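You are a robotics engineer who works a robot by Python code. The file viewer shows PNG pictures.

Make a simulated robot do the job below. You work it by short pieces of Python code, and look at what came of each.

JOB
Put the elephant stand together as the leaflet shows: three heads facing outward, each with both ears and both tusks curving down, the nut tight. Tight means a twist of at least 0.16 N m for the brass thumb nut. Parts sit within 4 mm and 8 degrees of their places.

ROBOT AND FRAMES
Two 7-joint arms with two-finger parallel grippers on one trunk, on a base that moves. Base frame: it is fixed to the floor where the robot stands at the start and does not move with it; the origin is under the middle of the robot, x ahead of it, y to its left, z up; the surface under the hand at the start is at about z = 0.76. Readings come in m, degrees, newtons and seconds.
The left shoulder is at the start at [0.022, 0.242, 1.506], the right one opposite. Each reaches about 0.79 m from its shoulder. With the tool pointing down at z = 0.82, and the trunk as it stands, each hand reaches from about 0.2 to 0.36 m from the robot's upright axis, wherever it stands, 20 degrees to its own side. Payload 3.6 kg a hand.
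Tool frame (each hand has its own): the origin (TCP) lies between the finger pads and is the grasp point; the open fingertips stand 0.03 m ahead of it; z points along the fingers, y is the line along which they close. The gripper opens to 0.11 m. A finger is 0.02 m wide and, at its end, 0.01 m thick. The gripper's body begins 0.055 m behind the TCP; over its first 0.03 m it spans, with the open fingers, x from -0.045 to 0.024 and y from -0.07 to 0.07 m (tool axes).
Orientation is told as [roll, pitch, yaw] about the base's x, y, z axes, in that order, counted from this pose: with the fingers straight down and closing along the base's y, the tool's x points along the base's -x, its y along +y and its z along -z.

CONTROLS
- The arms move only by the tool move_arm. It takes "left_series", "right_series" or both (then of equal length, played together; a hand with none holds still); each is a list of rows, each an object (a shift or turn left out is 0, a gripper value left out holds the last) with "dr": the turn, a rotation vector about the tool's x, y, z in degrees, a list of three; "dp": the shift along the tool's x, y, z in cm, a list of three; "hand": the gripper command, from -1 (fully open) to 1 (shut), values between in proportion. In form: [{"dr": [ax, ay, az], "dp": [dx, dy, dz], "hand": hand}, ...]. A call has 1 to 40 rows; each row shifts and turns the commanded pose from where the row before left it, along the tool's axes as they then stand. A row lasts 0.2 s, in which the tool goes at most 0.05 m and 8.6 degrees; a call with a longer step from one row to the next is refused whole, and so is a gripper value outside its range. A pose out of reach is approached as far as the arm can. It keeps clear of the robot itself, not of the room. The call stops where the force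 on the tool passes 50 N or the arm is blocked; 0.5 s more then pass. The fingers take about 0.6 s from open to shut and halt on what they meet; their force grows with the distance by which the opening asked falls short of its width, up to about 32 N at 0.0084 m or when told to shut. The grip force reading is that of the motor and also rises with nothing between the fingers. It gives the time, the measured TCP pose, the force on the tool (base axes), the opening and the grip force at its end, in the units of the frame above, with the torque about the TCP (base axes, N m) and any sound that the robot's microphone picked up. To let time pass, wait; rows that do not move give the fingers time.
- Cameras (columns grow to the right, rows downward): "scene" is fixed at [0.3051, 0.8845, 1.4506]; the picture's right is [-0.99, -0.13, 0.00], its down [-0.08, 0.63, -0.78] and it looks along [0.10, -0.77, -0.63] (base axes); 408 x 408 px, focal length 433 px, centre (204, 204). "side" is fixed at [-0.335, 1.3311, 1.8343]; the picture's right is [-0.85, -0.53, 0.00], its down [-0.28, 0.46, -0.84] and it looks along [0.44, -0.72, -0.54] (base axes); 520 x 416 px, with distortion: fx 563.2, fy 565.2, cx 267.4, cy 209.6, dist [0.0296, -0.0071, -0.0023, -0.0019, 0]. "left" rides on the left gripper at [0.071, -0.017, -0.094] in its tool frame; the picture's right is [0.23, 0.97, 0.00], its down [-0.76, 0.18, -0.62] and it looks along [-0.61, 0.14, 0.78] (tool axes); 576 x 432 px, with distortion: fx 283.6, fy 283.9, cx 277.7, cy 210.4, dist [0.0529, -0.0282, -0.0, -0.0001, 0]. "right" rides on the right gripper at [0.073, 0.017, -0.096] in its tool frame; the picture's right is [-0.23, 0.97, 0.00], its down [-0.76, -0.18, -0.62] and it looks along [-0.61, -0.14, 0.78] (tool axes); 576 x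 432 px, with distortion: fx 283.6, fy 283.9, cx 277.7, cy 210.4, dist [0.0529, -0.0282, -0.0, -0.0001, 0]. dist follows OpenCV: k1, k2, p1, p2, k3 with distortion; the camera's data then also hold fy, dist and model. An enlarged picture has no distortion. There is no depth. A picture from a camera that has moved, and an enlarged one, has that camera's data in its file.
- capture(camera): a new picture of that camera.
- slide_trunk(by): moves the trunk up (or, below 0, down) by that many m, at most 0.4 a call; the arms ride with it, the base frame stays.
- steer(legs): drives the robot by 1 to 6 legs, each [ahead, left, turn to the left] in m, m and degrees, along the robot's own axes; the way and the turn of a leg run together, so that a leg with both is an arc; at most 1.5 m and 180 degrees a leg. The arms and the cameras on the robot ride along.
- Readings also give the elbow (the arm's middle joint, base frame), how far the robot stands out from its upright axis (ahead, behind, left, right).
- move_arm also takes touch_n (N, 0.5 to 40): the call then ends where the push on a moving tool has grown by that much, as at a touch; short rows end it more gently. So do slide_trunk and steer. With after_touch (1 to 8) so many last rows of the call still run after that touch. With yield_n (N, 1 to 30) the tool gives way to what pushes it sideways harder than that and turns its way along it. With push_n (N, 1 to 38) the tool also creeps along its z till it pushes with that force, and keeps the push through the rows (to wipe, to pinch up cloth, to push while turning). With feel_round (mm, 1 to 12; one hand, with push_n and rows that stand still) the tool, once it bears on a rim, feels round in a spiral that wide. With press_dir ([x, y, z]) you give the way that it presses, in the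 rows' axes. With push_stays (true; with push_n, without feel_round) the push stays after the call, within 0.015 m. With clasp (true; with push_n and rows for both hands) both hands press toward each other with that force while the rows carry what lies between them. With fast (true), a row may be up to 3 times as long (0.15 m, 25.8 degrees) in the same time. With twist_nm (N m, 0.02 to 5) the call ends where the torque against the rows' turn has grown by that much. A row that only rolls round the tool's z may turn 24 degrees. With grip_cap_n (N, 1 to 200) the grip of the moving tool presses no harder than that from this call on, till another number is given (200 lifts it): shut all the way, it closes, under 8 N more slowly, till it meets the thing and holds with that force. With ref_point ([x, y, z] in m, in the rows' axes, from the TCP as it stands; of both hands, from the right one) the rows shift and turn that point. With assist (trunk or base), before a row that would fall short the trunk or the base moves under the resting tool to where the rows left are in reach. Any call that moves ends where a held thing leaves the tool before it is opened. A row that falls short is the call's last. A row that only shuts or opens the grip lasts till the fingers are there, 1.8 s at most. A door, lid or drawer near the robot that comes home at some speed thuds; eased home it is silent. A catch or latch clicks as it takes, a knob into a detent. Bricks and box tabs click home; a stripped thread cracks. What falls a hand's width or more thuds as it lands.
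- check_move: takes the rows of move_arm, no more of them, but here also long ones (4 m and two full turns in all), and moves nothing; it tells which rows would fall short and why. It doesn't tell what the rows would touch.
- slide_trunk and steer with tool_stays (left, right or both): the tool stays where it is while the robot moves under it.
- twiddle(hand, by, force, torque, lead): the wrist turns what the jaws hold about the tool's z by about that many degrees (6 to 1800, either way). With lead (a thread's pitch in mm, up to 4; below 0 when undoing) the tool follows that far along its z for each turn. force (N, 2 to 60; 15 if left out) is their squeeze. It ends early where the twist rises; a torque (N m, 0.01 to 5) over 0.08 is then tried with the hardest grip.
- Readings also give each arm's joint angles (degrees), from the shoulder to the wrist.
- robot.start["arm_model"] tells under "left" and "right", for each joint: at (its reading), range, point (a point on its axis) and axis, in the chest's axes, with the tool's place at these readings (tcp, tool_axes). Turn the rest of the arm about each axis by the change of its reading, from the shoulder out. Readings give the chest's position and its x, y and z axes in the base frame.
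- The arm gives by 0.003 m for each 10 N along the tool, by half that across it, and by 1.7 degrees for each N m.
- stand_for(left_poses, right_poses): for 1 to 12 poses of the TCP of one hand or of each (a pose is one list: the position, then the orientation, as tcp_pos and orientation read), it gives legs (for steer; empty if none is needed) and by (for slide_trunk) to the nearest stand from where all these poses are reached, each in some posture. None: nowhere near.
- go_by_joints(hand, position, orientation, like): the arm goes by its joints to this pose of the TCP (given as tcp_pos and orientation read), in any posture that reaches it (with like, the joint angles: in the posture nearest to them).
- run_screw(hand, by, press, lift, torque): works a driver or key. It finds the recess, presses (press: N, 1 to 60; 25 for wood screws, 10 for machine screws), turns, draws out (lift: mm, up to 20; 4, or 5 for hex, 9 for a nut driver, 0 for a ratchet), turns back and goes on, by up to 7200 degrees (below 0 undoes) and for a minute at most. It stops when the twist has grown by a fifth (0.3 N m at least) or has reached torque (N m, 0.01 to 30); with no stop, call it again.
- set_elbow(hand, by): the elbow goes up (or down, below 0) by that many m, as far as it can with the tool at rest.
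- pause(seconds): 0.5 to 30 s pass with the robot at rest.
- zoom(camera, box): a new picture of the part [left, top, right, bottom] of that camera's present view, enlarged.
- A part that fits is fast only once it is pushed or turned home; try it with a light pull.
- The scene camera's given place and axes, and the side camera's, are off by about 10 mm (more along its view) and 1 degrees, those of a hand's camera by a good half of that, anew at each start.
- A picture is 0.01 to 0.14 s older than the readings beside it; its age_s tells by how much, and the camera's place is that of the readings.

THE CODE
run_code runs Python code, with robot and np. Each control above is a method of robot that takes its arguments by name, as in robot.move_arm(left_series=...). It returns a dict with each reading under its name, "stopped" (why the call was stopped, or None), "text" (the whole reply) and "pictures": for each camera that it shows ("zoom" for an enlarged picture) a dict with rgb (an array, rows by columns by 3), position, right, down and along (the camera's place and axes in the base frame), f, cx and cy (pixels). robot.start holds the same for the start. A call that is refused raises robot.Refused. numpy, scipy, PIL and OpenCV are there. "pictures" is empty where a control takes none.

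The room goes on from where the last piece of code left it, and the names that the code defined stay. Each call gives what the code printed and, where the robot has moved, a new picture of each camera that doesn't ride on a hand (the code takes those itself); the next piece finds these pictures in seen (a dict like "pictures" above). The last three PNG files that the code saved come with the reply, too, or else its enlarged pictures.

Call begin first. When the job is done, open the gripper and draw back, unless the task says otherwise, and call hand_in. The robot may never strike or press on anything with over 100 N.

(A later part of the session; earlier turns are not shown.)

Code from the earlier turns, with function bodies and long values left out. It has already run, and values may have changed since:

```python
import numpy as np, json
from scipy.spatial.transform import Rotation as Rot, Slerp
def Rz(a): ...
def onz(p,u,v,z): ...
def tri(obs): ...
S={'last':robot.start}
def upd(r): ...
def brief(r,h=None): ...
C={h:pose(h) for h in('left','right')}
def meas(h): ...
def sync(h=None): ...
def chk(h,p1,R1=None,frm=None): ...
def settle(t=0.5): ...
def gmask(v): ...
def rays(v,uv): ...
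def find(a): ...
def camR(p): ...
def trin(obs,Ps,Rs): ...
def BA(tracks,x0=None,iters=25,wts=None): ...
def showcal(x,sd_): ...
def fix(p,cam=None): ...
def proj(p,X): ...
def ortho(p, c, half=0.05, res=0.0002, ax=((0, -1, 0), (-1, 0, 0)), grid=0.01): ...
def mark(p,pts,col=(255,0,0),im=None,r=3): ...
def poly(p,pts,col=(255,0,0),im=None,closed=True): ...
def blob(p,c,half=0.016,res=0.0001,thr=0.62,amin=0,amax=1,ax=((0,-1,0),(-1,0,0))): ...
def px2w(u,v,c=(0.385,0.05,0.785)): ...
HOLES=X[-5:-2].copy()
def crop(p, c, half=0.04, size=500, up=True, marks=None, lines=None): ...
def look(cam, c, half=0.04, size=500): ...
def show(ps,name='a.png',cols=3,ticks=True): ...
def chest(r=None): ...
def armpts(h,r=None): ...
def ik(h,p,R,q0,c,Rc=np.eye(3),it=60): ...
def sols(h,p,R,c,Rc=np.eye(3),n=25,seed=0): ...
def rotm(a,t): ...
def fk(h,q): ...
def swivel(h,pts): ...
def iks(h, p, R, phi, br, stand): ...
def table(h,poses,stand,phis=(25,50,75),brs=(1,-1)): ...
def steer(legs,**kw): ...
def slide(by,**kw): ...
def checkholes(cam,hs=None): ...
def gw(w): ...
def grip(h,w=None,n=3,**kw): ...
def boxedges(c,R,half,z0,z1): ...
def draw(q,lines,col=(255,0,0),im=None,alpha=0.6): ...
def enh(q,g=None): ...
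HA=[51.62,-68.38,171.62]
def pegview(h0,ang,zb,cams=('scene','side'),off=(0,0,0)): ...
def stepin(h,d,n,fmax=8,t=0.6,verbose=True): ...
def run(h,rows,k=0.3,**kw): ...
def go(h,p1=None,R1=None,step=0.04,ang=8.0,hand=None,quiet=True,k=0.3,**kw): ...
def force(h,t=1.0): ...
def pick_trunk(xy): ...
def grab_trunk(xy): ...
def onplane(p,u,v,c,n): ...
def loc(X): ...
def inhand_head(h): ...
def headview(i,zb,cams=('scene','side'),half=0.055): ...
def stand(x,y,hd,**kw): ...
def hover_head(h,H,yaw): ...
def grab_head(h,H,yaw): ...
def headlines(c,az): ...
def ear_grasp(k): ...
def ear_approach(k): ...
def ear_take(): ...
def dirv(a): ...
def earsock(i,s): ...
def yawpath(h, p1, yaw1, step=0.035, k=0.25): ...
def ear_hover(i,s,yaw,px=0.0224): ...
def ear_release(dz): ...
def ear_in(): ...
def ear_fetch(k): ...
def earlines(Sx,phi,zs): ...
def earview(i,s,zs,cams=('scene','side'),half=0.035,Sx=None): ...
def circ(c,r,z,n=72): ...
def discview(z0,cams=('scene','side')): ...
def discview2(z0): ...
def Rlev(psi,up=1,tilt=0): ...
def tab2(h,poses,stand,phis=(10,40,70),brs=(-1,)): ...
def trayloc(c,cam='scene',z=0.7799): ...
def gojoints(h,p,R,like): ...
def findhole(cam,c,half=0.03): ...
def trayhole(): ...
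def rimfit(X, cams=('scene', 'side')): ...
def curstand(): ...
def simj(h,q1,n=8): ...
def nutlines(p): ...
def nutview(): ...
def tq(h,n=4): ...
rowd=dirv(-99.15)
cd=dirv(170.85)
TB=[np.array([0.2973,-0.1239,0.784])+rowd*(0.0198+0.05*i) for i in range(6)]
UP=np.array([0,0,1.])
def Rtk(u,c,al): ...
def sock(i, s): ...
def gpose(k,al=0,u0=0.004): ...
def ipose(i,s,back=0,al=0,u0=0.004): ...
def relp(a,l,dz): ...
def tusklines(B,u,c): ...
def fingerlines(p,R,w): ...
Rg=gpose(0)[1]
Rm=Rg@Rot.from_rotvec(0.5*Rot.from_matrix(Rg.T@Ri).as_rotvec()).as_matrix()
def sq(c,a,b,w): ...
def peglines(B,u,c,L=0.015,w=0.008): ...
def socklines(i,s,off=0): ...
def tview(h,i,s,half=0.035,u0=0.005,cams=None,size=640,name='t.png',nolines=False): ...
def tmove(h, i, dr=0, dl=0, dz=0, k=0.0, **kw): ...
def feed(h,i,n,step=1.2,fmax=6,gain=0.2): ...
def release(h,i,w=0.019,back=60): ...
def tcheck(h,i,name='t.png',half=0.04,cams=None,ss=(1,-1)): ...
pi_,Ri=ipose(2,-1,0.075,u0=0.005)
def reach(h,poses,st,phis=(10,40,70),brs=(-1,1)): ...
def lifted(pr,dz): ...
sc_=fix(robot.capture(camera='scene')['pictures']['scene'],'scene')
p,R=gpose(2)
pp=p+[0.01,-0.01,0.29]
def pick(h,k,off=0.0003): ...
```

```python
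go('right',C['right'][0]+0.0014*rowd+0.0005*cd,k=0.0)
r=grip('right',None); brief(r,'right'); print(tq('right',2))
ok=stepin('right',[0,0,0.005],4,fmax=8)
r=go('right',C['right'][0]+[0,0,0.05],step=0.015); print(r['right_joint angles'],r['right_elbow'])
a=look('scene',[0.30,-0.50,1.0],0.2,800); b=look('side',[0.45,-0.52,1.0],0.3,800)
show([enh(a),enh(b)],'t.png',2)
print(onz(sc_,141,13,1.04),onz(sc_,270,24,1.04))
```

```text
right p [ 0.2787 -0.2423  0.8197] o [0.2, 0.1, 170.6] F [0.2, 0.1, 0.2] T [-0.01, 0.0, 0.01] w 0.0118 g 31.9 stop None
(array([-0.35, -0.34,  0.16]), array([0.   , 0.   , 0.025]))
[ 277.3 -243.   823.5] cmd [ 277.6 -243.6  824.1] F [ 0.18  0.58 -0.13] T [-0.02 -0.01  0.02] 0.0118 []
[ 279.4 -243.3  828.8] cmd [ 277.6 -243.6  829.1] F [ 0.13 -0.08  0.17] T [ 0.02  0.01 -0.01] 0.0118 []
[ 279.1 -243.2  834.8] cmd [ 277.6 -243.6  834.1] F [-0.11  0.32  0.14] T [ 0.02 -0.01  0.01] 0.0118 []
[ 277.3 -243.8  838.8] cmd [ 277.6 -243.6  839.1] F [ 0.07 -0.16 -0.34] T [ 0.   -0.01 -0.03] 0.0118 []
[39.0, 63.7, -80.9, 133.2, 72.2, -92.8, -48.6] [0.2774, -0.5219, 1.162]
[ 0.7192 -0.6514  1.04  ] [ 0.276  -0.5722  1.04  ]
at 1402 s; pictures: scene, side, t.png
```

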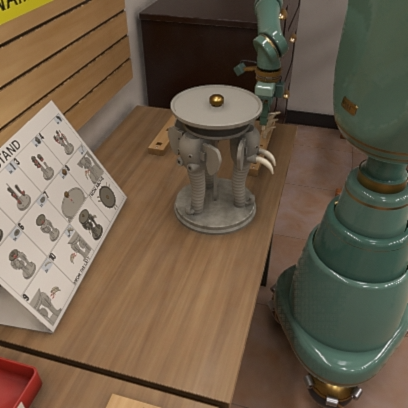

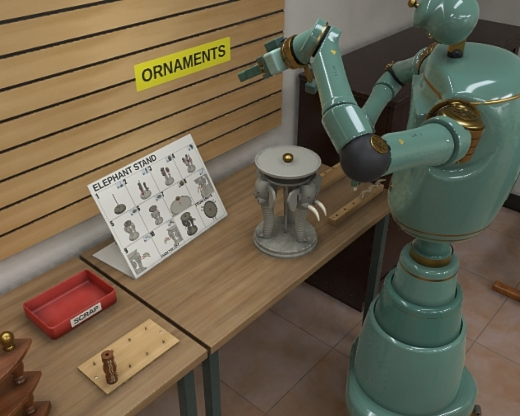

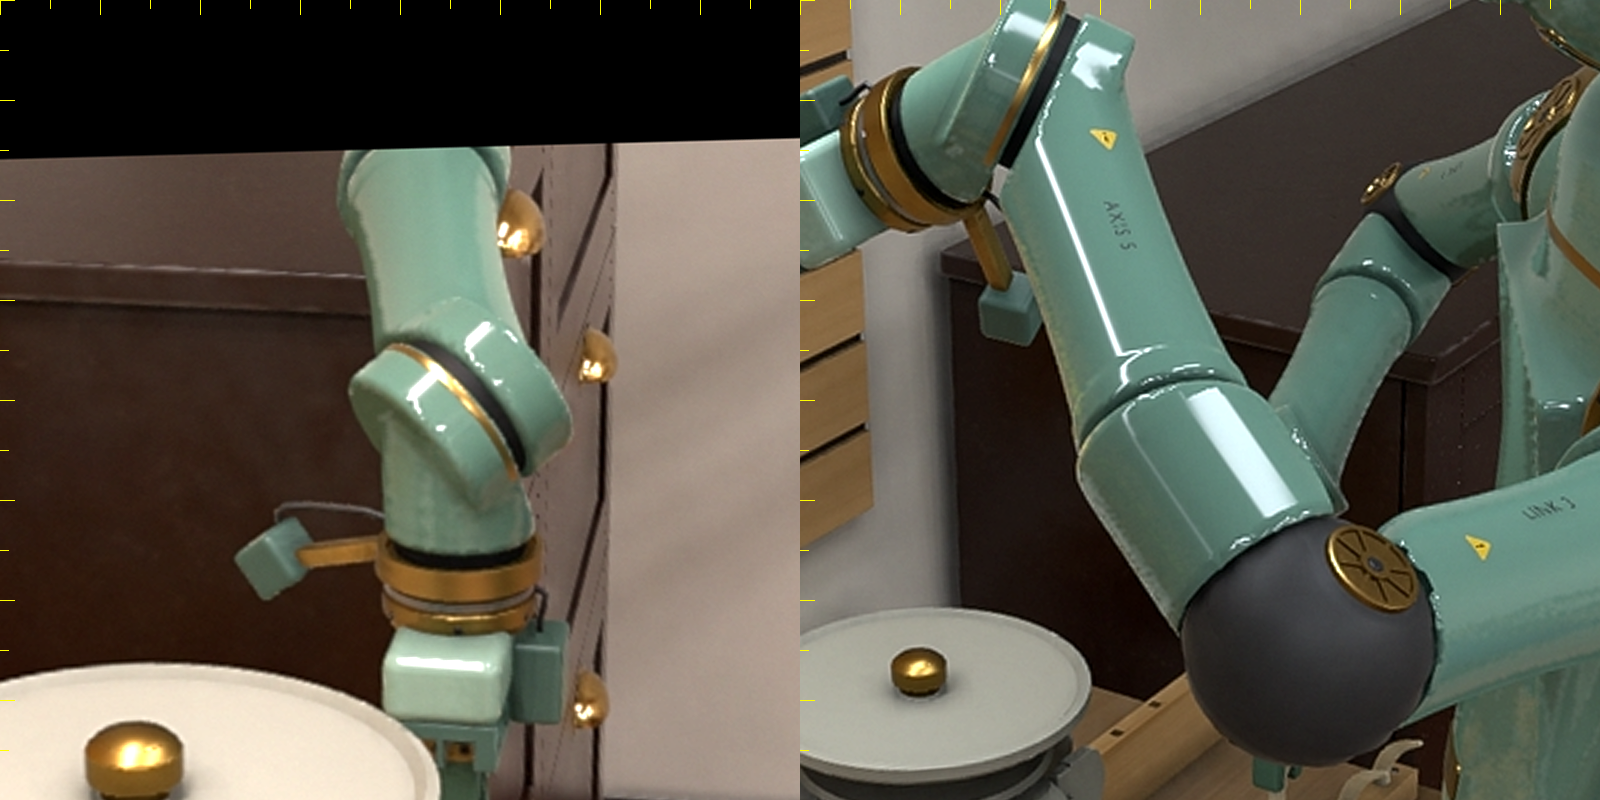

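```python
print(tri([(b,636,362),(sc_,270,24)]),tri([(b,143,254),(sc_,141,13)]))
Rg=gpose(0)[1]
pi_,Ri=ipose(1,1,0.075,u0=0.005)
def Ral(az,tilt): # tool z toward azimuth az, tilted down, camera on top
    z=dirv(az)*np.cos(np.radians(tilt))-UP*np.sin(np.radians(tilt)); x=dirv(az)*np.sin(np.radians(tilt))+UP*np.cos(np.radians(tilt)); return np.array([x,np.cross(z,x),z]).T
print(np.abs(Ral(-9.15,90)-Rg).max(),np.abs(Ral(111.62,0)-Ri).max())
wayC=[([0.34,-0.24,0.93],Ral(35,85)),([0.40,-0.21,0.94],Ral(80,60)),([0.45,-0.18,0.94],Ral(105,30)),(pi_,Ri)]
for s in(1,-1):
    w=wayC[:-1]+[ipose(1,s,0.075,u0=0.005)]
    print(chk('right',*ipose(1,s,-0.002,u0=0.005),frm=w))
tab2('right',[(np.array(p),R) for p,R in wayC]+[ipose(1,1,0),ipose(1,-1,0.075),ipose(1,-1,0)],curstand(),phis=(15,40,70))
```

```text
(array([ 0.2764, -0.5532,  1.0454]), array([0., 0.])) (array([ 0.7052, -0.5979,  1.0548]), array([0.0003, 0.0003]))
6.123233995736766e-17 1.6653345369377348e-16
right hand would fall short: row 8, 9, 10, 11, 12, 13, 14, 15 (row 8: joint 7 at its end (1 is at the shoulder); short by 0.021 m and 14.0 degrees; another posture of the arm reaches the last pose; with assist the robot looks for a place from which the rows are in reach)
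right hand would fall short: row 8, 9, 10, 11, 12, 13, 14, 15 (row 8: joint 7 at its end (1 is at the shoulder); short by 0.021 m and 14.0 degrees; another posture of the arm reaches the last pose; with assist the robot looks for a place from which the rows are in reach)
stand (-0.0417, -0.0979, 21.3, 1.2947)
[0.34, -0.24, 0.93] -1  | [-4, 13, 0, 127, 87, -161, -113] e[0.1, -0.37, 0.99] X | [-1, 34, -14, 127, 86, -137, -109] e[0.15, -0.46, 1.03] | [17, 57, -42, 127, 83, -108, -106] e[0.23, -0.52, 1.12]
[0.4, -0.21, 0.94] -1  | [1, 13, 11, 116, 87, -128, 172] e[0.13, -0.37, 0.99] X | [-1, 34, -3, 116, 87, -104, 173] e[0.15, -0.46, 1.03] X | [8, 57, -27, 116, 87, -74, 175] e[0.21, -0.53, 1.12] X
[0.45, -0.18, 0.94] -1  | [16, 17, 12, 79, 119, -127, 139] e[0.2, -0.37, 1.02] | [16, 32, -8, 79, 125, -103, 128] e[0.22, -0.43, 1.05] | [25, 49, -38, 79, 139, -78, 112] e[0.25, -0.48, 1.11]
[0.48, -0.15, 0.93] -1  | none | none | none
[0.45, -0.08, 0.93] -1  | [32, 12, -2, 39, 141, -122, 113] e[0.26, -0.31, 1.05] | [34, 20, -27, 39, 158, -110, 104] e[0.28, -0.33, 1.06] | [41, 27, -58, 39, -178, -100, 92] e[0.3, -0.35, 1.09] X
[0.45, -0.16, 0.93] -1  | [27, 17, 8, 44, 149, -138, 125] e[0.25, -0.35, 1.04] | [27, 26, -16, 44, 161, -122, 112] e[0.26, -0.38, 1.06] X | [34, 35, -48, 44, -178, -109, 97] e[0.28, -0.41, 1.08] X
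[0.42, -0.09, 0.93] -1  | [22, 12, 0, 55, 141, -121, 119] e[0.22, -0.33, 1.02] | [24, 23, -23, 55, 155, -105, 106] e[0.24, -0.37, 1.04] | [33, 34, -54, 55, 177, -91, 90] e[0.28, -0.4, 1.08] X
at 1402 s; pictures: scene, side
```

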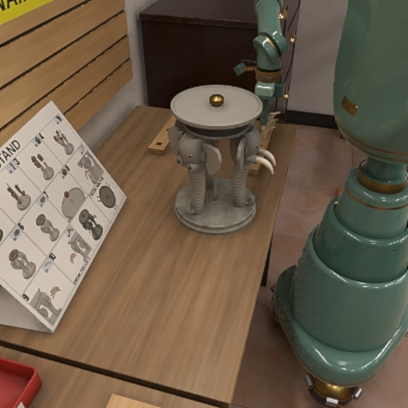

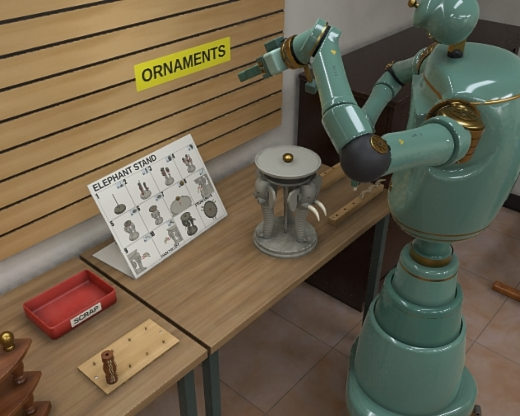

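```python
go('right',[0.36,-0.22,0.93],Rg)
S['yaw_right']=170.85
r=yawpath('right',[0.38,-0.21,0.93],-68.38); print(r['right_joint angles'],r['right_elbow'],r['right_gripper_width'])
mid=([0.43,-0.19,0.94],Ral(111.62,50))
print(chk('right',*mid))
r=go('right',*mid); print(r['right_joint angles'],r['right_elbow'])
print(chk('right',*ipose(1,1,-0.002,u0=0.005),frm=[ipose(1,1,0.05,u0=0.005)]))
```

```text
right p [ 0.3802 -0.2102  0.9293] o [-0.1, 0.4, -60.4] F [-0.1, -1.0, -0.3] T [-0.01, 0.0, -0.01] w 0.0118 g 31.7 stop None
   err mm [ 0.2 -0.2 -0.7] deg 7.99
[60.0, 58.9, -84.6, 119.4, 91.0, -93.2, 172.4] [0.3267, -0.487, 1.1908] 0.0118
every row is in reach
[48.8, 63.5, -69.6, 97.9, 125.4, -64.1, 122.8] [0.3001, -0.5117, 1.1848]
every row is in reach
at 1411 s; pictures: scene, side
```

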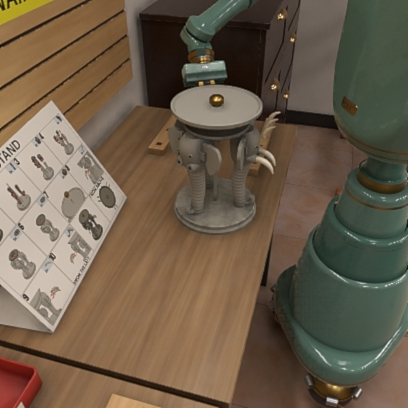

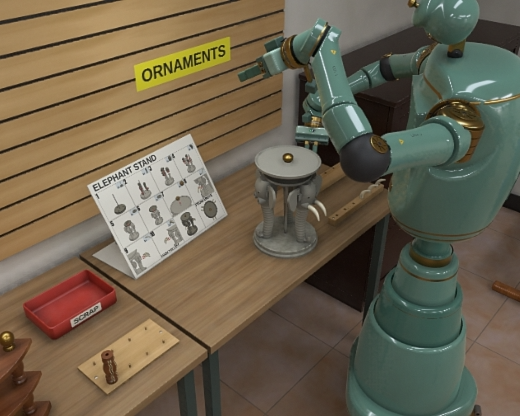

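```python
r=go('right',[0.445,-0.165,0.94],Ral(111.62,25)); print(r['right_joint angles'],r['right_elbow'])
slide(-0.05,tool_stays='right'); brief(S['last'],'right'); print(S['last']['right_joint angles'],S['last']['right_elbow'])
r=go('right',*ipose(1,1,0.05,u0=0.005),quiet=False); settle(); print(r['right_joint angles'],r['right_elbow'])
qs=tview('right',1,1,0.04)
```

```text
[39.5, 54.7, -60.0, 78.9, 156.6, -74.0, 98.2] [0.2953, -0.4833, 1.1372]
chest [-0.0086, -0.0875, 1.2455] [-0.358, 0.405] None
right p [ 0.4444 -0.1669  0.94  ] o [0.0, 65.1, -68.5] F [-1.0, 0.0, -0.1] T [0.01, -0.02, 0.02] w 0.0118 g 31.8 stop None
[41.8, 61.3, -57.7, 89.9, 156.3, -71.5, 103.9] [0.2999, -0.5064, 1.1106]
right p [ 0.4712 -0.1241  0.9337] o [55.2, 90.0, -12.9] F [0.6, 0.1, 0.1] T [-0.04, 0.01, -0.03] w 0.0118 g 32.2 stop None
   err mm [-0.8  1.3 -0.5] deg 0.28
[30.9, 34.7, -27.5, 63.9, 164.9, -102.8, 110.2] [0.2853, -0.4091, 1.0148]
at 1416 s; pictures: scene, side, t.png
```

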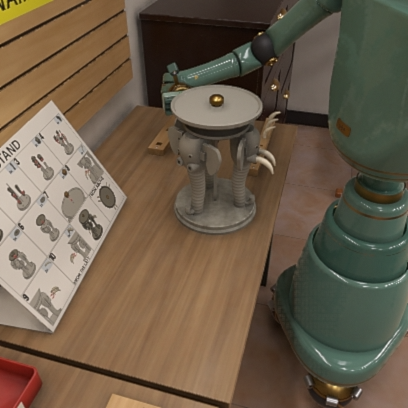

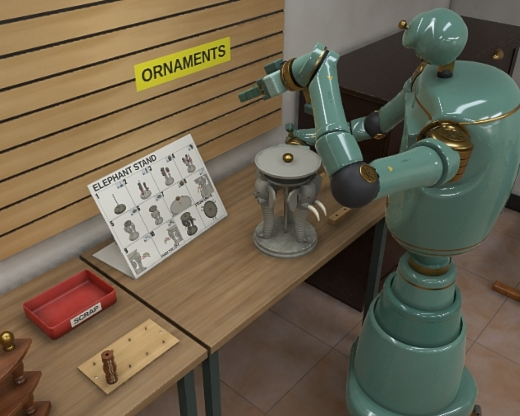

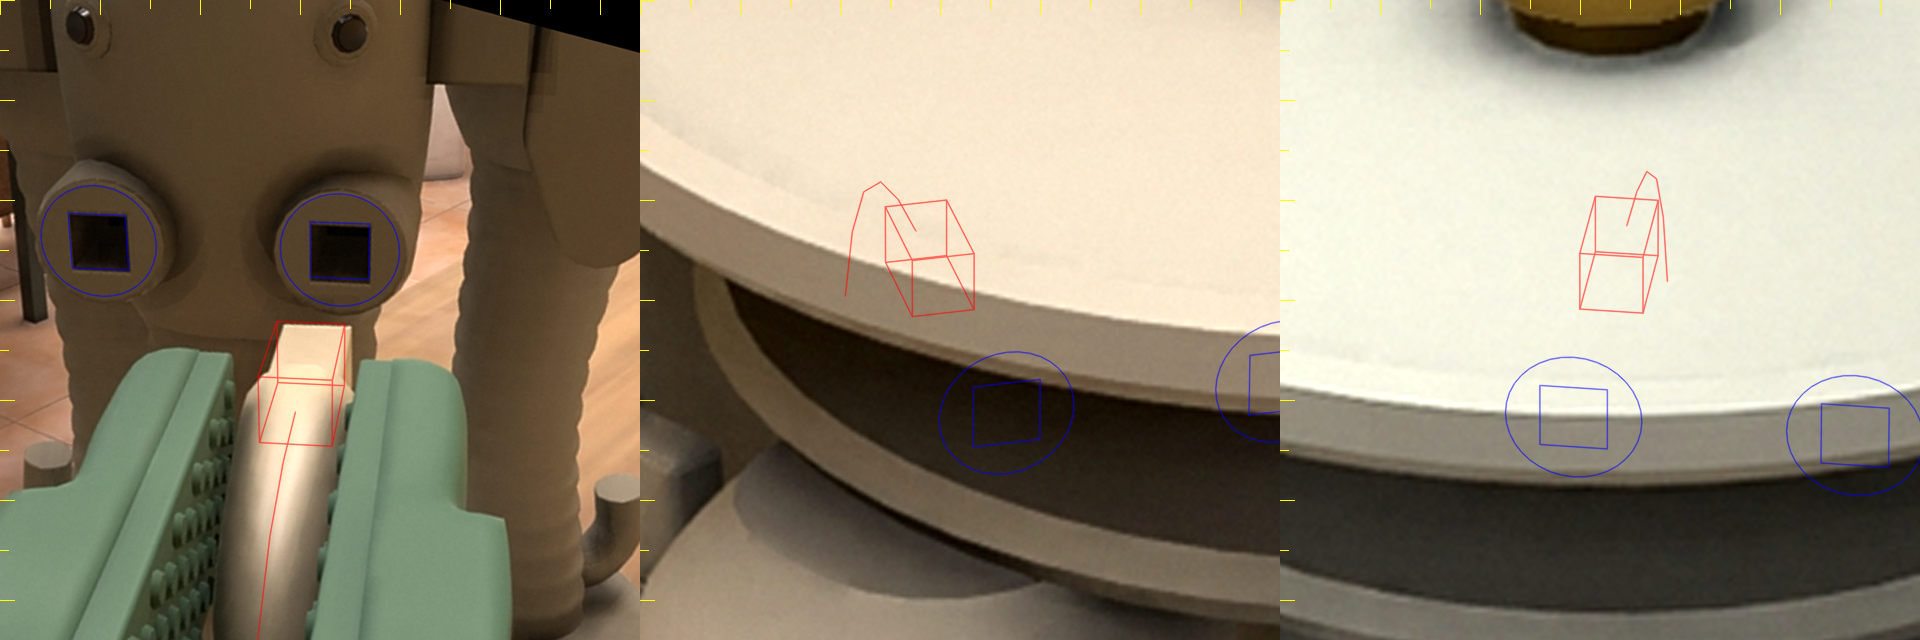

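```python
keep=C['right']; r=upd(robot.set_elbow(hand='right',by=-0.035)); print(r['right_joint angles'],r['right_elbow']); sync('right'); print(C['right'][0],keep[0])
r=go('right',*ipose(1,1,0.022,u0=0.005),step=0.01,touch_n=3,k=0.0); settle()
def relh(h,i):
    rel=lambda p: np.round(np.array([(p-np.r_[HOLES[i][:2],0])@dirv(HA[i]),(p-np.r_[HOLES[i][:2],0])@dirv(HA[i]-90),p[2]])*1000,1)
    Rw=Rtk(dirv(HA[i]),-UP,0); print('meas',rel(meas(h)[0]),'cmd',rel(C[h][0]),'rot err',np.degrees(Rot.from_matrix(Rw.T@meas(h)[1]).as_rotvec()).round(1),S['last'][h+'_joint angles'])
relh('right',1)
qs=tview('right',1,1,0.02,cams=('right',))
```

```text
[26.8, 20.7, -1.0, 64.1, 151.0, -121.8, 128.3] [0.2623, -0.3575, 0.9794]
[ 0.4713 -0.125   0.9341] [ 0.4718 -0.125   0.9341]
meas [ 89.8 -17.6 933.4] cmd [ 90.  -17.5 934.2] rot err [-0.1  0.1 -0.1] [25.5, 18.1, -1.5, 67.5, 146.9, -117.4, 127.2]
at 1419 s; pictures: scene, side, t.png
```

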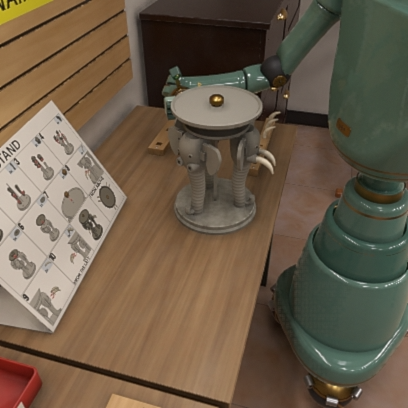

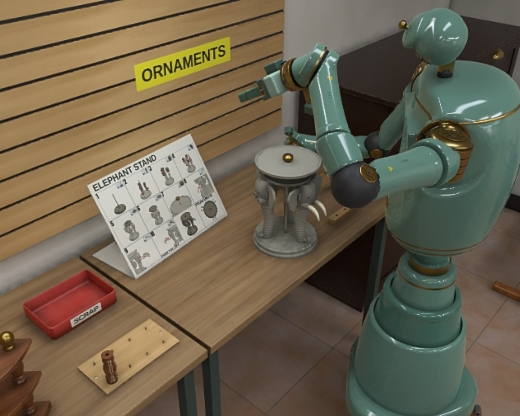

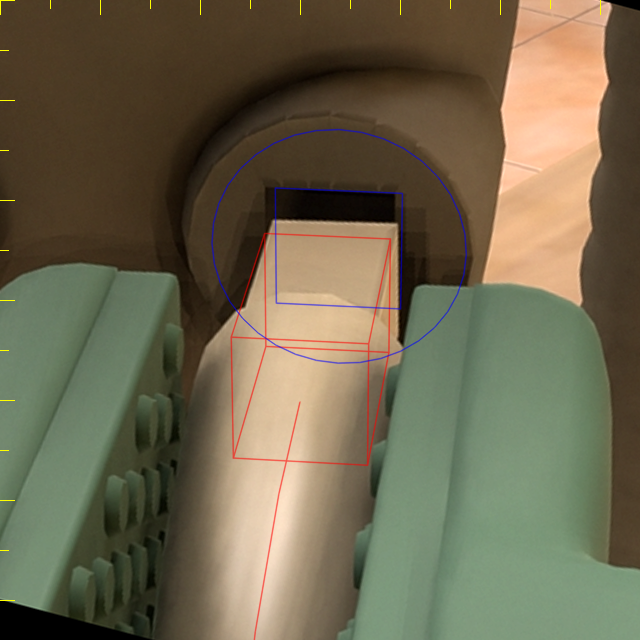

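```python
tmove('right',1,0.5,0.9,-0.4); settle(); relh('right',1)
q0=tview('right',1,1,0.02,cams=('right',),nolines=True)[0]
ok=feed('right',1,22,step=1.3,fmax=2.8)
q1=tview('right',1,1,0.02,cams=('right',),nolines=True)[0]
show([enh(q0),enh(q1)],'t.png',2)
```

```text
meas [ 89.6 -16.3 933.8] cmd [ 89.5 -16.6 933.8] rot err [-0.1  0.1 -0. ] [25.4, 18.0, -1.5, 67.6, 146.8, -117.4, 127.1]
meas [ 87.9 -16.9 932.6] cmd [ 88.2 -16.6 933.8] Fax -0.2 Fleft -0.3 Fz 0.2 [-0.01  0.    0.03] 0.0118
meas [ 87.7 -17.2 932.5] cmd [ 86.9 -16.6 933.8] Fax -0.3 Fleft 0.0 Fz -0.3 [ 0.03 -0.01  0.01] 0.0118
meas [ 84.9 -17.3 934.2] cmd [ 85.6 -16.6 933.8] Fax 1.0 Fleft 1.5 Fz -0.5 [-0.02  0.01  0.09] 0.0118
meas [ 84.6 -17.6 933.8] cmd [ 84.3 -16.3 933.7] Fax 0.3 Fleft 0.4 Fz 0.3 [-0.01  0.01  0.02] 0.0118
meas [ 83.3 -17.  933.4] cmd [ 83.  -16.3 933.7] Fax 0.2 Fleft -0.2 Fz 1.7 [0.06 0.06 0.05] 0.0118
meas [ 80.8 -17.7 933.1] cmd [ 81.7 -16.3 934. ] Fax 0.0 Fleft -0.1 Fz 1.2 [0.05 0.03 0.  ] 0.0118
meas [ 79.4 -15.8 934.7] cmd [ 80.4 -16.4 934.3] Fax -0.2 Fleft -0.2 Fz -0.2 [-0.02  0.01  0.  ] 0.0118
meas [ 78.5 -15.5 932.6] cmd [ 79.1 -16.4 934.3] Fax 0.3 Fleft -0.7 Fz 0.5 [-0.03  0.03 -0.02] 0.0118
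meas [ 77.4 -16.7 934.1] cmd [ 77.8 -16.5 934.4] Fax -0.2 Fleft 0.2 Fz -0.3 [0.05 0.01 0.02] 0.0118
meas [ 76.5 -15.9 933.5] cmd [ 76.5 -16.5 934.4] Fax -0.2 Fleft -0.0 Fz 0.2 [ 0.   -0.01  0.01] 0.0118
meas [ 74.9 -16.7 934.7] cmd [ 75.2 -16.5 934.4] Fax 0.2 Fleft 1.0 Fz -0.6 [ 0.   -0.03  0.06] 0.0118
meas [ 73.9 -16.  932.9] cmd [ 73.9 -16.3 934.3] Fax -0.0 Fleft -0.2 Fz -0.0 [ 0.05 -0.01  0.02] 0.0118
meas [ 72.7 -17.5 933. ] cmd [ 72.6 -16.3 934.3] Fax 0.3 Fleft -0.7 Fz 1.5 [ 0.05 -0.02 -0.07] 0.0118
meas [ 70.  -17.4 933.8] cmd [ 71.3 -16.4 934.6] Fax -0.5 Fleft -0.5 Fz -0.2 [-0.01 -0.04 -0.04] 0.0118
meas [ 70.4 -17.1 934.4] cmd [ 70.  -16.4 934.6] Fax -0.0 Fleft 0.9 Fz -0.1 [-0.01 -0.05  0.01] 0.0118
meas [ 70.  -17.1 934.5] cmd [ 68.7 -16.3 934.5] Fax 2.3 Fleft 1.6 Fz 0.8 [0.01 0.04 0.05] 0.0118
meas [ 70.  -17.  934.4] cmd [ 67.4 -16.  934.7] Fax 4.6 Fleft 0.1 Fz 1.2 [ 0.06 -0.02  0.02] 0.0118
at 1440 s; pictures: scene, side, t.png
```

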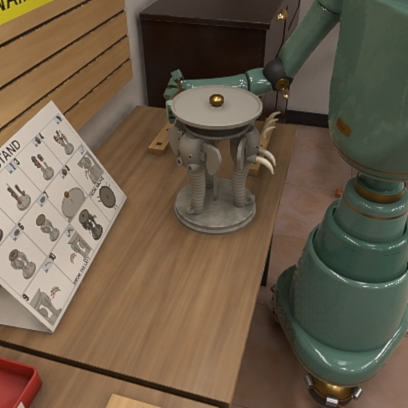

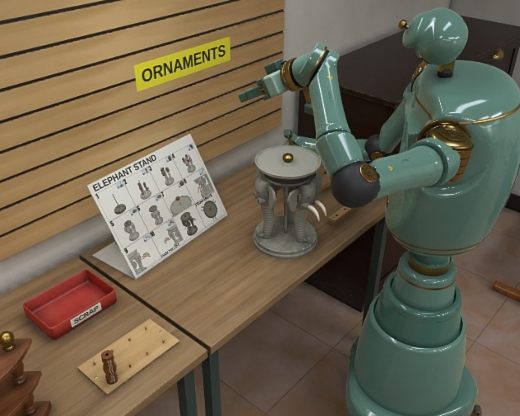

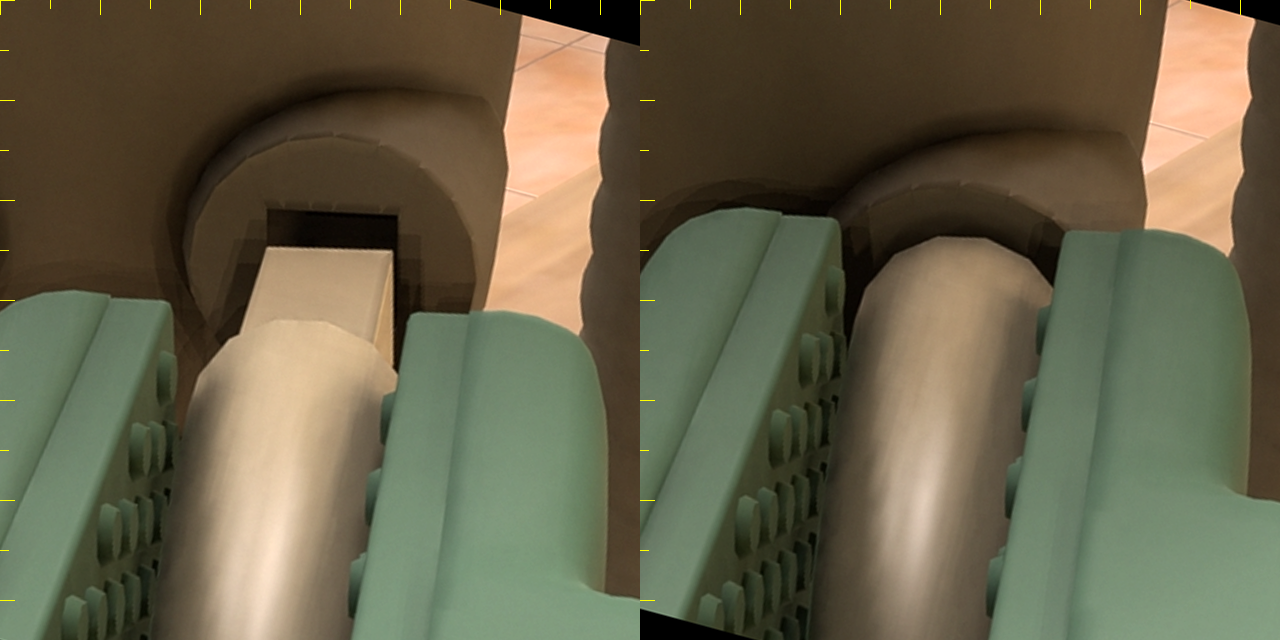

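```python
ok=feed('right',1,1,step=0.8,fmax=6)
ok=feed('right',1,1,step=-1.5,fmax=6)
release('right',1,w=0.018,back=55)
print(S['last']['right_joint angles'],S['last']['right_elbow'])
qs=tcheck('right',1,half=0.035,cams=('right',),ss=(1,))
```

```text
meas [ 69.8 -17.3 934.7] cmd [ 66.6 -15.9 934.9] Fax 4.4 Fleft 0.1 Fz -0.2 [-0.04 -0.01 -0.03] 0.0118
meas [ 69.8 -17.3 934.6] cmd [ 68.1 -15.8 934.7] Fax 3.2 Fleft -0.6 Fz 1.1 [0.04 0.02 0.  ] 0.0118
open 0.0174 [-0.12  0.18 -0.01]
right p [ 0.4738 -0.1296  0.9354] o [169.4, 89.9, 100.8] F [-0.3, 0.4, 1.1] T [0.0, 0.02, -0.05] w 0.0174 g 0.2 stop None
   err mm [1.4 1.1 0.8] deg 0.22
[26.5, 21.1, -0.5, 64.1, 151.7, -122.2, 128.3] [0.2609, -0.3619, 0.981]
at 1447 s; pictures: scene, side, t.png
```

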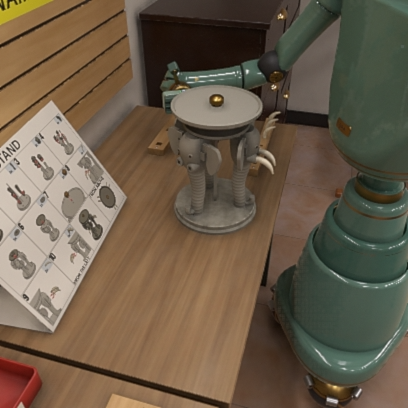

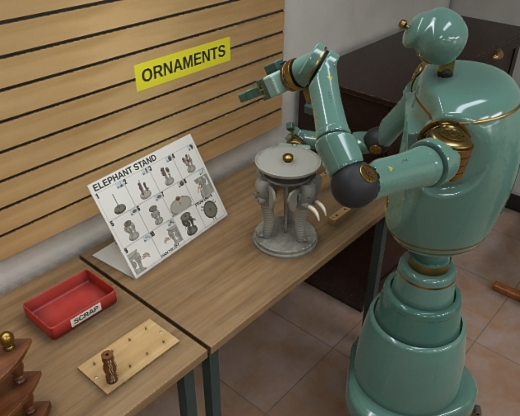

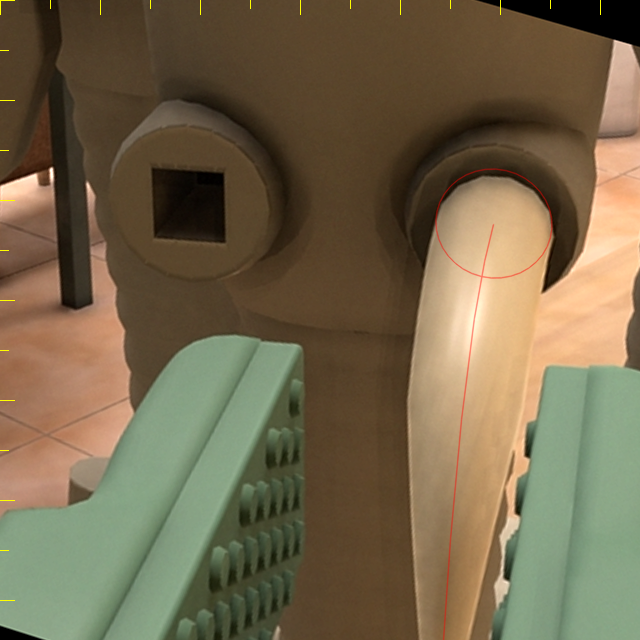

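```python
def cabd(h='right'):
    e=np.array(S['last'][h+'_elbow'])-[0.2764,-0.5532,1.05]; l=Rz(9.3)@e
    d=np.linalg.norm([max(0,-l[0]),max(0,l[1]),max(0,l[2])]); print('elbow',S['last'][h+'_elbow'],'to cabinet %.3f'%d,S['last'][h+'_joint angles']); return d
go('right',[0.455,-0.16,0.94],Ral(111.62,25)); cabd()
slide(0.07,tool_stays='right'); cabd()
go('right',[0.44,-0.18,0.94],Ral(111.62,50),hand=gw(0.032)); cabd()
r=upd(robot.set_elbow(hand='right',by=0.15)); sync('right'); cabd()
```

```text
elbow [0.2451, -0.4158, 0.9872] to cabinet 0.141 [20.3, 30.1, -1.9, 87.4, 134.3, -115.9, 138.6]
chest [-0.0208, -0.0922, 1.3116] [-0.428, 0.335] None
elbow [0.2375, -0.3878, 1.0469] to cabinet 0.170 [20.8, 23.9, -1.4, 71.1, 127.7, -117.5, 126.2]
elbow [0.2244, -0.418, 1.0548] to cabinet 0.145 [16.5, 29.7, -6.8, 92.2, 109.2, -115.7, 141.4]
elbow [0.3092, -0.4952, 1.2013] to cabinet 0.164 [52.9, 59.8, -76.5, 92.0, 127.5, -61.9, 118.8]
at 1453 s; pictures: scene, side
```

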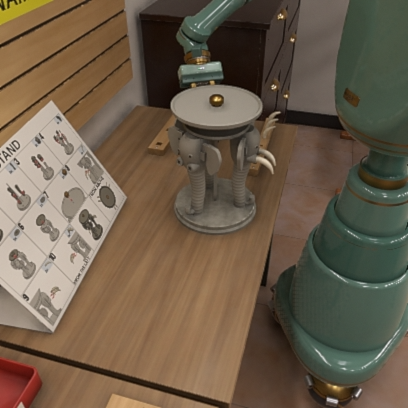

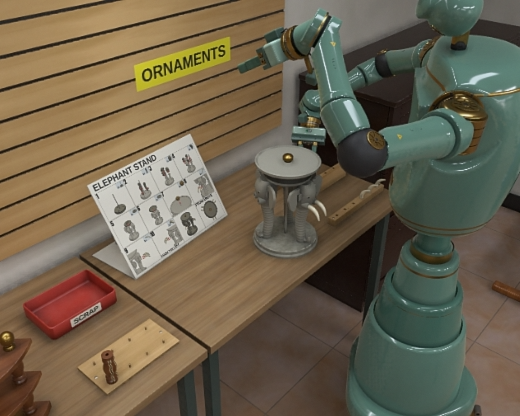

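```python
go('right',[0.38,-0.22,0.93],[0,0,-52]); S['yaw_right']=-52; cabd()
yawpath('right',[0.33,-0.26,0.92],170.85); cabd()
go('right',gpose(3)[0]+[0,0,0.07],Rg); d=cabd()
assert d>0.095
pick('right',3,off=0.0012); cabd()
```

```text
elbow [0.325, -0.4858, 1.2215] to cabinet 0.187 [63.6, 58.9, -93.1, 116.4, 87.6, -85.7, 160.9]
elbow [0.3035, -0.5214, 1.2379] to cabinet 0.191 [64.1, 67.0, -102.0, 126.7, 78.1, -79.9, -58.5]
elbow [0.2778, -0.5408, 1.2257] to cabinet 0.176 [54.6, 70.6, -105.7, 131.6, 62.2, -75.0, -53.2]
err [ 0.6076 -0.7241 -0.5   ] None [47.7, 63.5, -106.8, 119.0, 53.7, -65.8, -54.7]
elbow [0.2824, -0.5157, 1.1914] to cabinet 0.146 [47.7, 63.5, -106.8, 119.0, 53.7, -65.8, -54.7]
at 1467 s; pictures: scene, side, t.png
```

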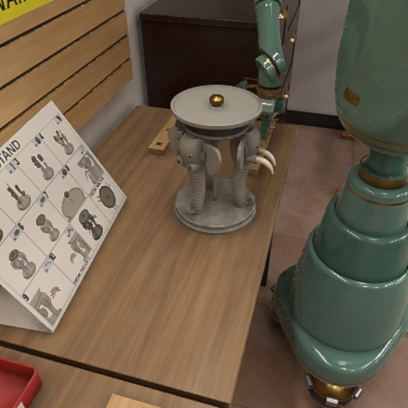

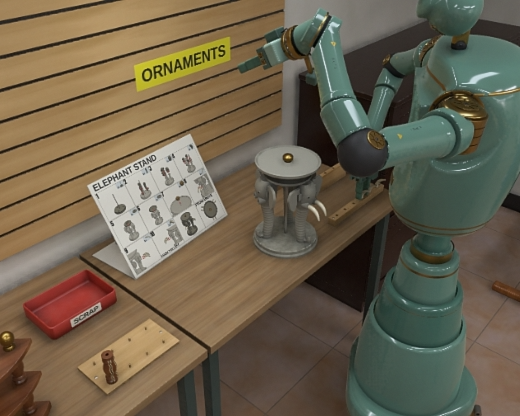

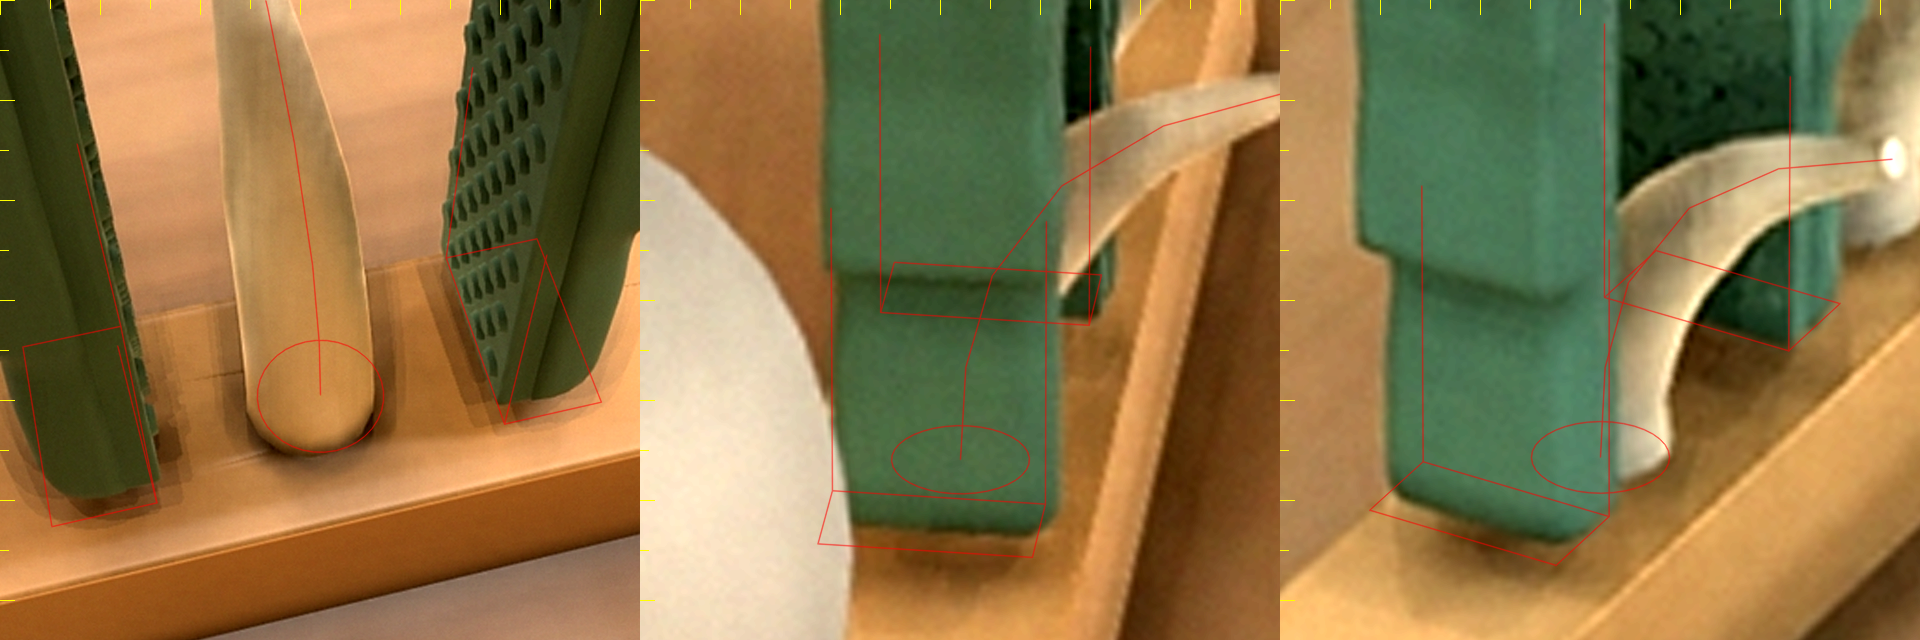

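```python
go('right',C['right'][0]-0.001*cd+[0,0,-0.0003],k=0.0)
r=grip('right',None); brief(r,'right'); print(tq('right',2))
ok=stepin('right',[0,0,0.005],4,fmax=8); assert ok
r=go('right',C['right'][0]+[0,0,0.06],step=0.015); cabd()
go('right',[0.34,-0.25,0.93],Rg); S['yaw_right']=170.85
yawpath('right',[0.38,-0.22,0.93],-52); cabd()
go('right',[0.42,-0.20,0.94],Ral(111.62,50)); cabd()
go('right',[0.44,-0.175,0.94],Ral(111.62,25)); cabd()
r=upd(robot.set_elbow(hand='right',by=-0.10)); sync('right'); cabd()
slide(-0.05,tool_stays='right'); cabd()
print(chk('right',*ipose(1,-1,-0.002,u0=0.005),frm=[ipose(1,-1,0.06,u0=0.005)]))
```

```text
right p [ 0.2694 -0.2919  0.8186] o [0.0, 0.0, 170.7] F [0.8, 0.3, 1.7] T [0.03, 0.05, -0.01] w 0.0117 g 32.0 stop None
(array([-0.44, -0.38,  0.74]), array([0.02 , 0.   , 0.005]))
[ 271.  -292.4  823.5] cmd [ 270.9 -292.8  823.7] F [-0.16 -0.28 -0.05] T [-0.01 -0.03  0.02] 0.0117 []
[ 271.4 -292.3  829.8] cmd [ 270.9 -292.8  828.7] F [-1.    0.2   0.01] T [0.   0.04 0.  ] 0.0117 []
[ 270.9 -292.7  834.6] cmd [ 270.9 -292.8  833.7] F [-0.95  0.33 -0.41] T [ 0.03  0.08 -0.01] 0.0117 []
[ 270.9 -291.6  838.3] cmd [ 270.9 -292.8  838.7] F [0.08 0.18 0.35] T [ 0.03  0.02 -0.02] 0.0117 []
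elbow [0.2746, -0.5446, 1.2321] to cabinet 0.182 [54.6, 72.2, -104.0, 133.6, 64.1, -76.7, -53.5]
elbow [0.3251, -0.484, 1.2226] to cabinet 0.189 [63.3, 58.9, -92.7, 116.7, 87.3, -85.9, 160.7]
elbow [0.2968, -0.514, 1.2118] to cabinet 0.167 [51.4, 64.3, -78.3, 96.1, 128.0, -58.3, 115.7]
elbow [0.2952, -0.4818, 1.1561] to cabinet 0.129 [40.2, 54.1, -64.5, 75.2, 160.2, -74.1, 93.0]
elbow [0.2302, -0.4239, 1.0623] to cabinet 0.138 [17.6, 32.2, -9.8, 75.3, 132.8, -107.4, 121.3]
chest [-0.0137, -0.0867, 1.2666] [-0.378, 0.385] None
elbow [0.236, -0.4476, 1.0236] to cabinet 0.113 [17.0, 36.8, -8.6, 86.6, 136.1, -106.1, 129.2]
every row is in reach
at 1489 s; pictures: scene, side
```

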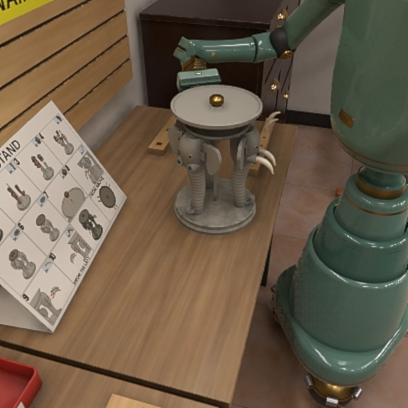

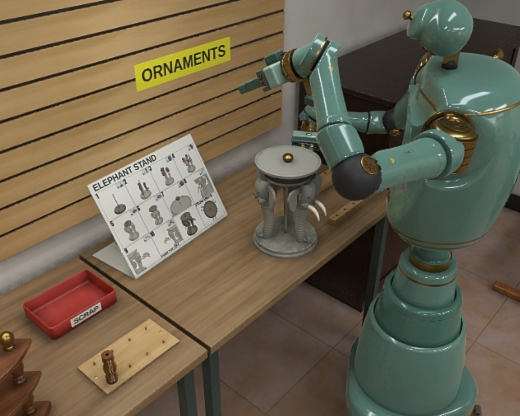

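```python
r=go('right',*ipose(1,-1,0.06,u0=0.005)); cabd()
p,R=ipose(1,-1,0.0235,u0=0.005)
r=go('right',p+0.0005*dirv(HA[1]-90),R,step=0.01,touch_n=3,k=0.0); settle(); relh('right',1)
qs=tview('right',1,-1,0.02,cams=('right',))
```

```text
elbow [0.243, -0.4005, 1.0061] to cabinet 0.156 [20.6, 27.9, -9.5, 67.0, 156.4, -113.5, 118.6]
meas [ 92.   18.9 932.3] cmd [ 91.5  18.  934.2] rot err [-0.1 -0.   0.1] [19.2, 24.0, -8.9, 71.4, 150.5, -109.2, 119.0]
at 1493 s; pictures: scene, side, t.png
```

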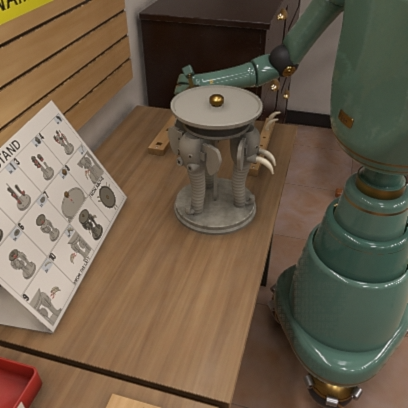

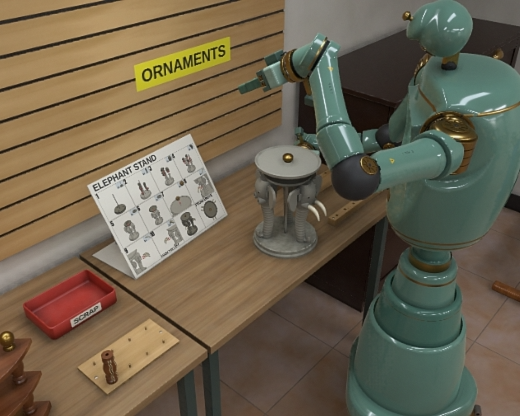

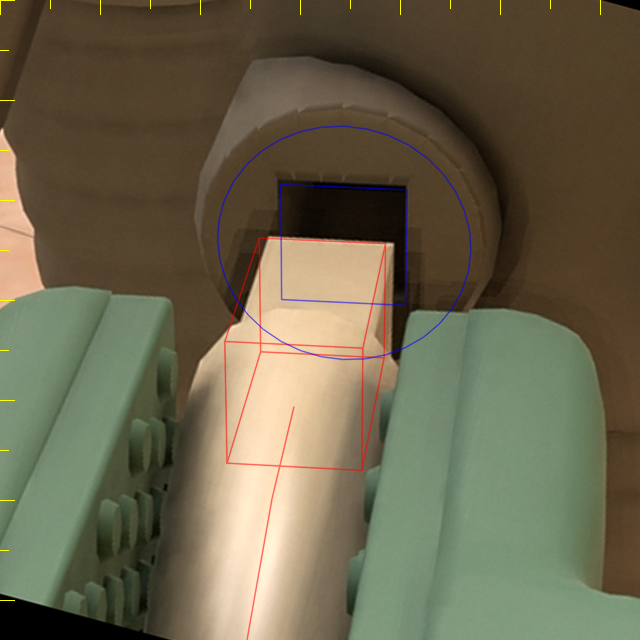

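```python
tmove('right',1,1.5,0.0,0.5); settle(); relh('right',1)
q0=tview('right',1,-1,0.02,cams=('right',),nolines=True)[0]
ok=feed('right',1,22,step=1.3,fmax=3.5)
q1=tview('right',1,-1,0.02,cams=('right',),nolines=True)[0]
show([enh(q0),enh(q1)],'t.png',2)
```

```text
meas [ 90.8  17.6 932.9] cmd [ 90.   18.  934.7] rot err [-0.1 -0.2  0.3] [19.3, 23.9, -8.9, 71.4, 150.3, -109.0, 119.1]
meas [ 89.1  18.6 934.5] cmd [ 88.7  18.2 934.6] Fax 0.1 Fleft -0.4 Fz -0.4 [-0.03  0.02 -0.01] 0.0117
meas [ 86.6  17.6 932.9] cmd [ 87.4  18.2 934.6] Fax 0.2 Fleft 0.3 Fz 0.1 [-0.03  0.01  0.  ] 0.0117
meas [ 86.5  16.9 933.8] cmd [ 86.1  18.2 934.6] Fax -0.2 Fleft 0.1 Fz -0.3 [ 0.   -0.02 -0.01] 0.0117
meas [ 84.9  17.9 934.7] cmd [ 84.8  18.2 934.6] Fax 0.6 Fleft 0.5 Fz -0.2 [-0.01  0.    0.01] 0.0117
meas [ 84.2  18.  933.6] cmd [ 83.5  18.2 934.6] Fax 0.3 Fleft 0.3 Fz 0.0 [-0.02  0.01  0.02] 0.0117
meas [ 82.7  18.  933.3] cmd [ 82.2  18.2 934.6] Fax -0.1 Fleft -0.1 Fz -1.1 [-0.04 -0.06 -0.01] 0.0117
meas [ 80.5  18.4 932.4] cmd [ 80.9  18.1 934.4] Fax -0.7 Fleft -0.1 Fz 0.0 [0.01 0.02 0.01] 0.0117
meas [ 80.3  17.5 934.3] cmd [ 79.6  18.1 934.4] Fax 0.0 Fleft 0.1 Fz -0.4 [-0.03 -0.02 -0.01] 0.0117
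meas [ 78.5  18.7 933.6] cmd [ 78.3  18.1 934.4] Fax -0.2 Fleft 0.2 Fz -0.0 [ 0.02  0.   -0.03] 0.0117
meas [ 77.8  17.6 933.8] cmd [ 77.   18.1 934.4] Fax 0.3 Fleft 0.1 Fz 0.0 [ 0.01 -0.01  0.04] 0.0117
meas [ 75.7  18.6 932.9] cmd [ 75.7  18.1 934.4] Fax 0.3 Fleft 0.8 Fz -0.3 [0.01 0.   0.06] 0.0117
meas [ 74.8  17.8 932.8] cmd [ 74.4  18.3 934.4] Fax 0.4 Fleft -0.2 Fz 1.0 [ 0.09 -0.03  0.01] 0.0117
meas [ 72.9  18.1 932.5] cmd [ 73.1  18.3 934.6] Fax 0.4 Fleft -1.0 Fz 2.0 [ 0.08  0.04 -0.03] 0.0117
meas [ 72.3  17.6 934.5] cmd [ 71.8  18.1 935. ] Fax 0.2 Fleft 0.8 Fz -1.3 [-0.06 -0.1  -0.01] 0.0117
meas [ 71.7  18.9 934.4] cmd [ 70.5  18.2 934.7] Fax 1.0 Fleft 2.1 Fz -2.2 [-0.08 -0.03  0.08] 0.0117
meas [ 69.6  18.6 933.7] cmd [ 69.2  18.7 934.3] Fax -0.0 Fleft 0.2 Fz -0.0 [0.01 0.01 0.  ] 0.0117
meas [ 69.7  18.  934.1] cmd [ 67.9  18.7 934.3] Fax 0.6 Fleft 0.4 Fz -0.2 [-0.01 -0.02  0.05] 0.0117
meas [ 69.6  18.2 934. ] cmd [ 66.6  18.7 934.3] Fax 4.7 Fleft 1.1 Fz 0.3 [ 0.04 -0.03  0.  ] 0.0117
at 1514 s; pictures: scene, side, t.png
```

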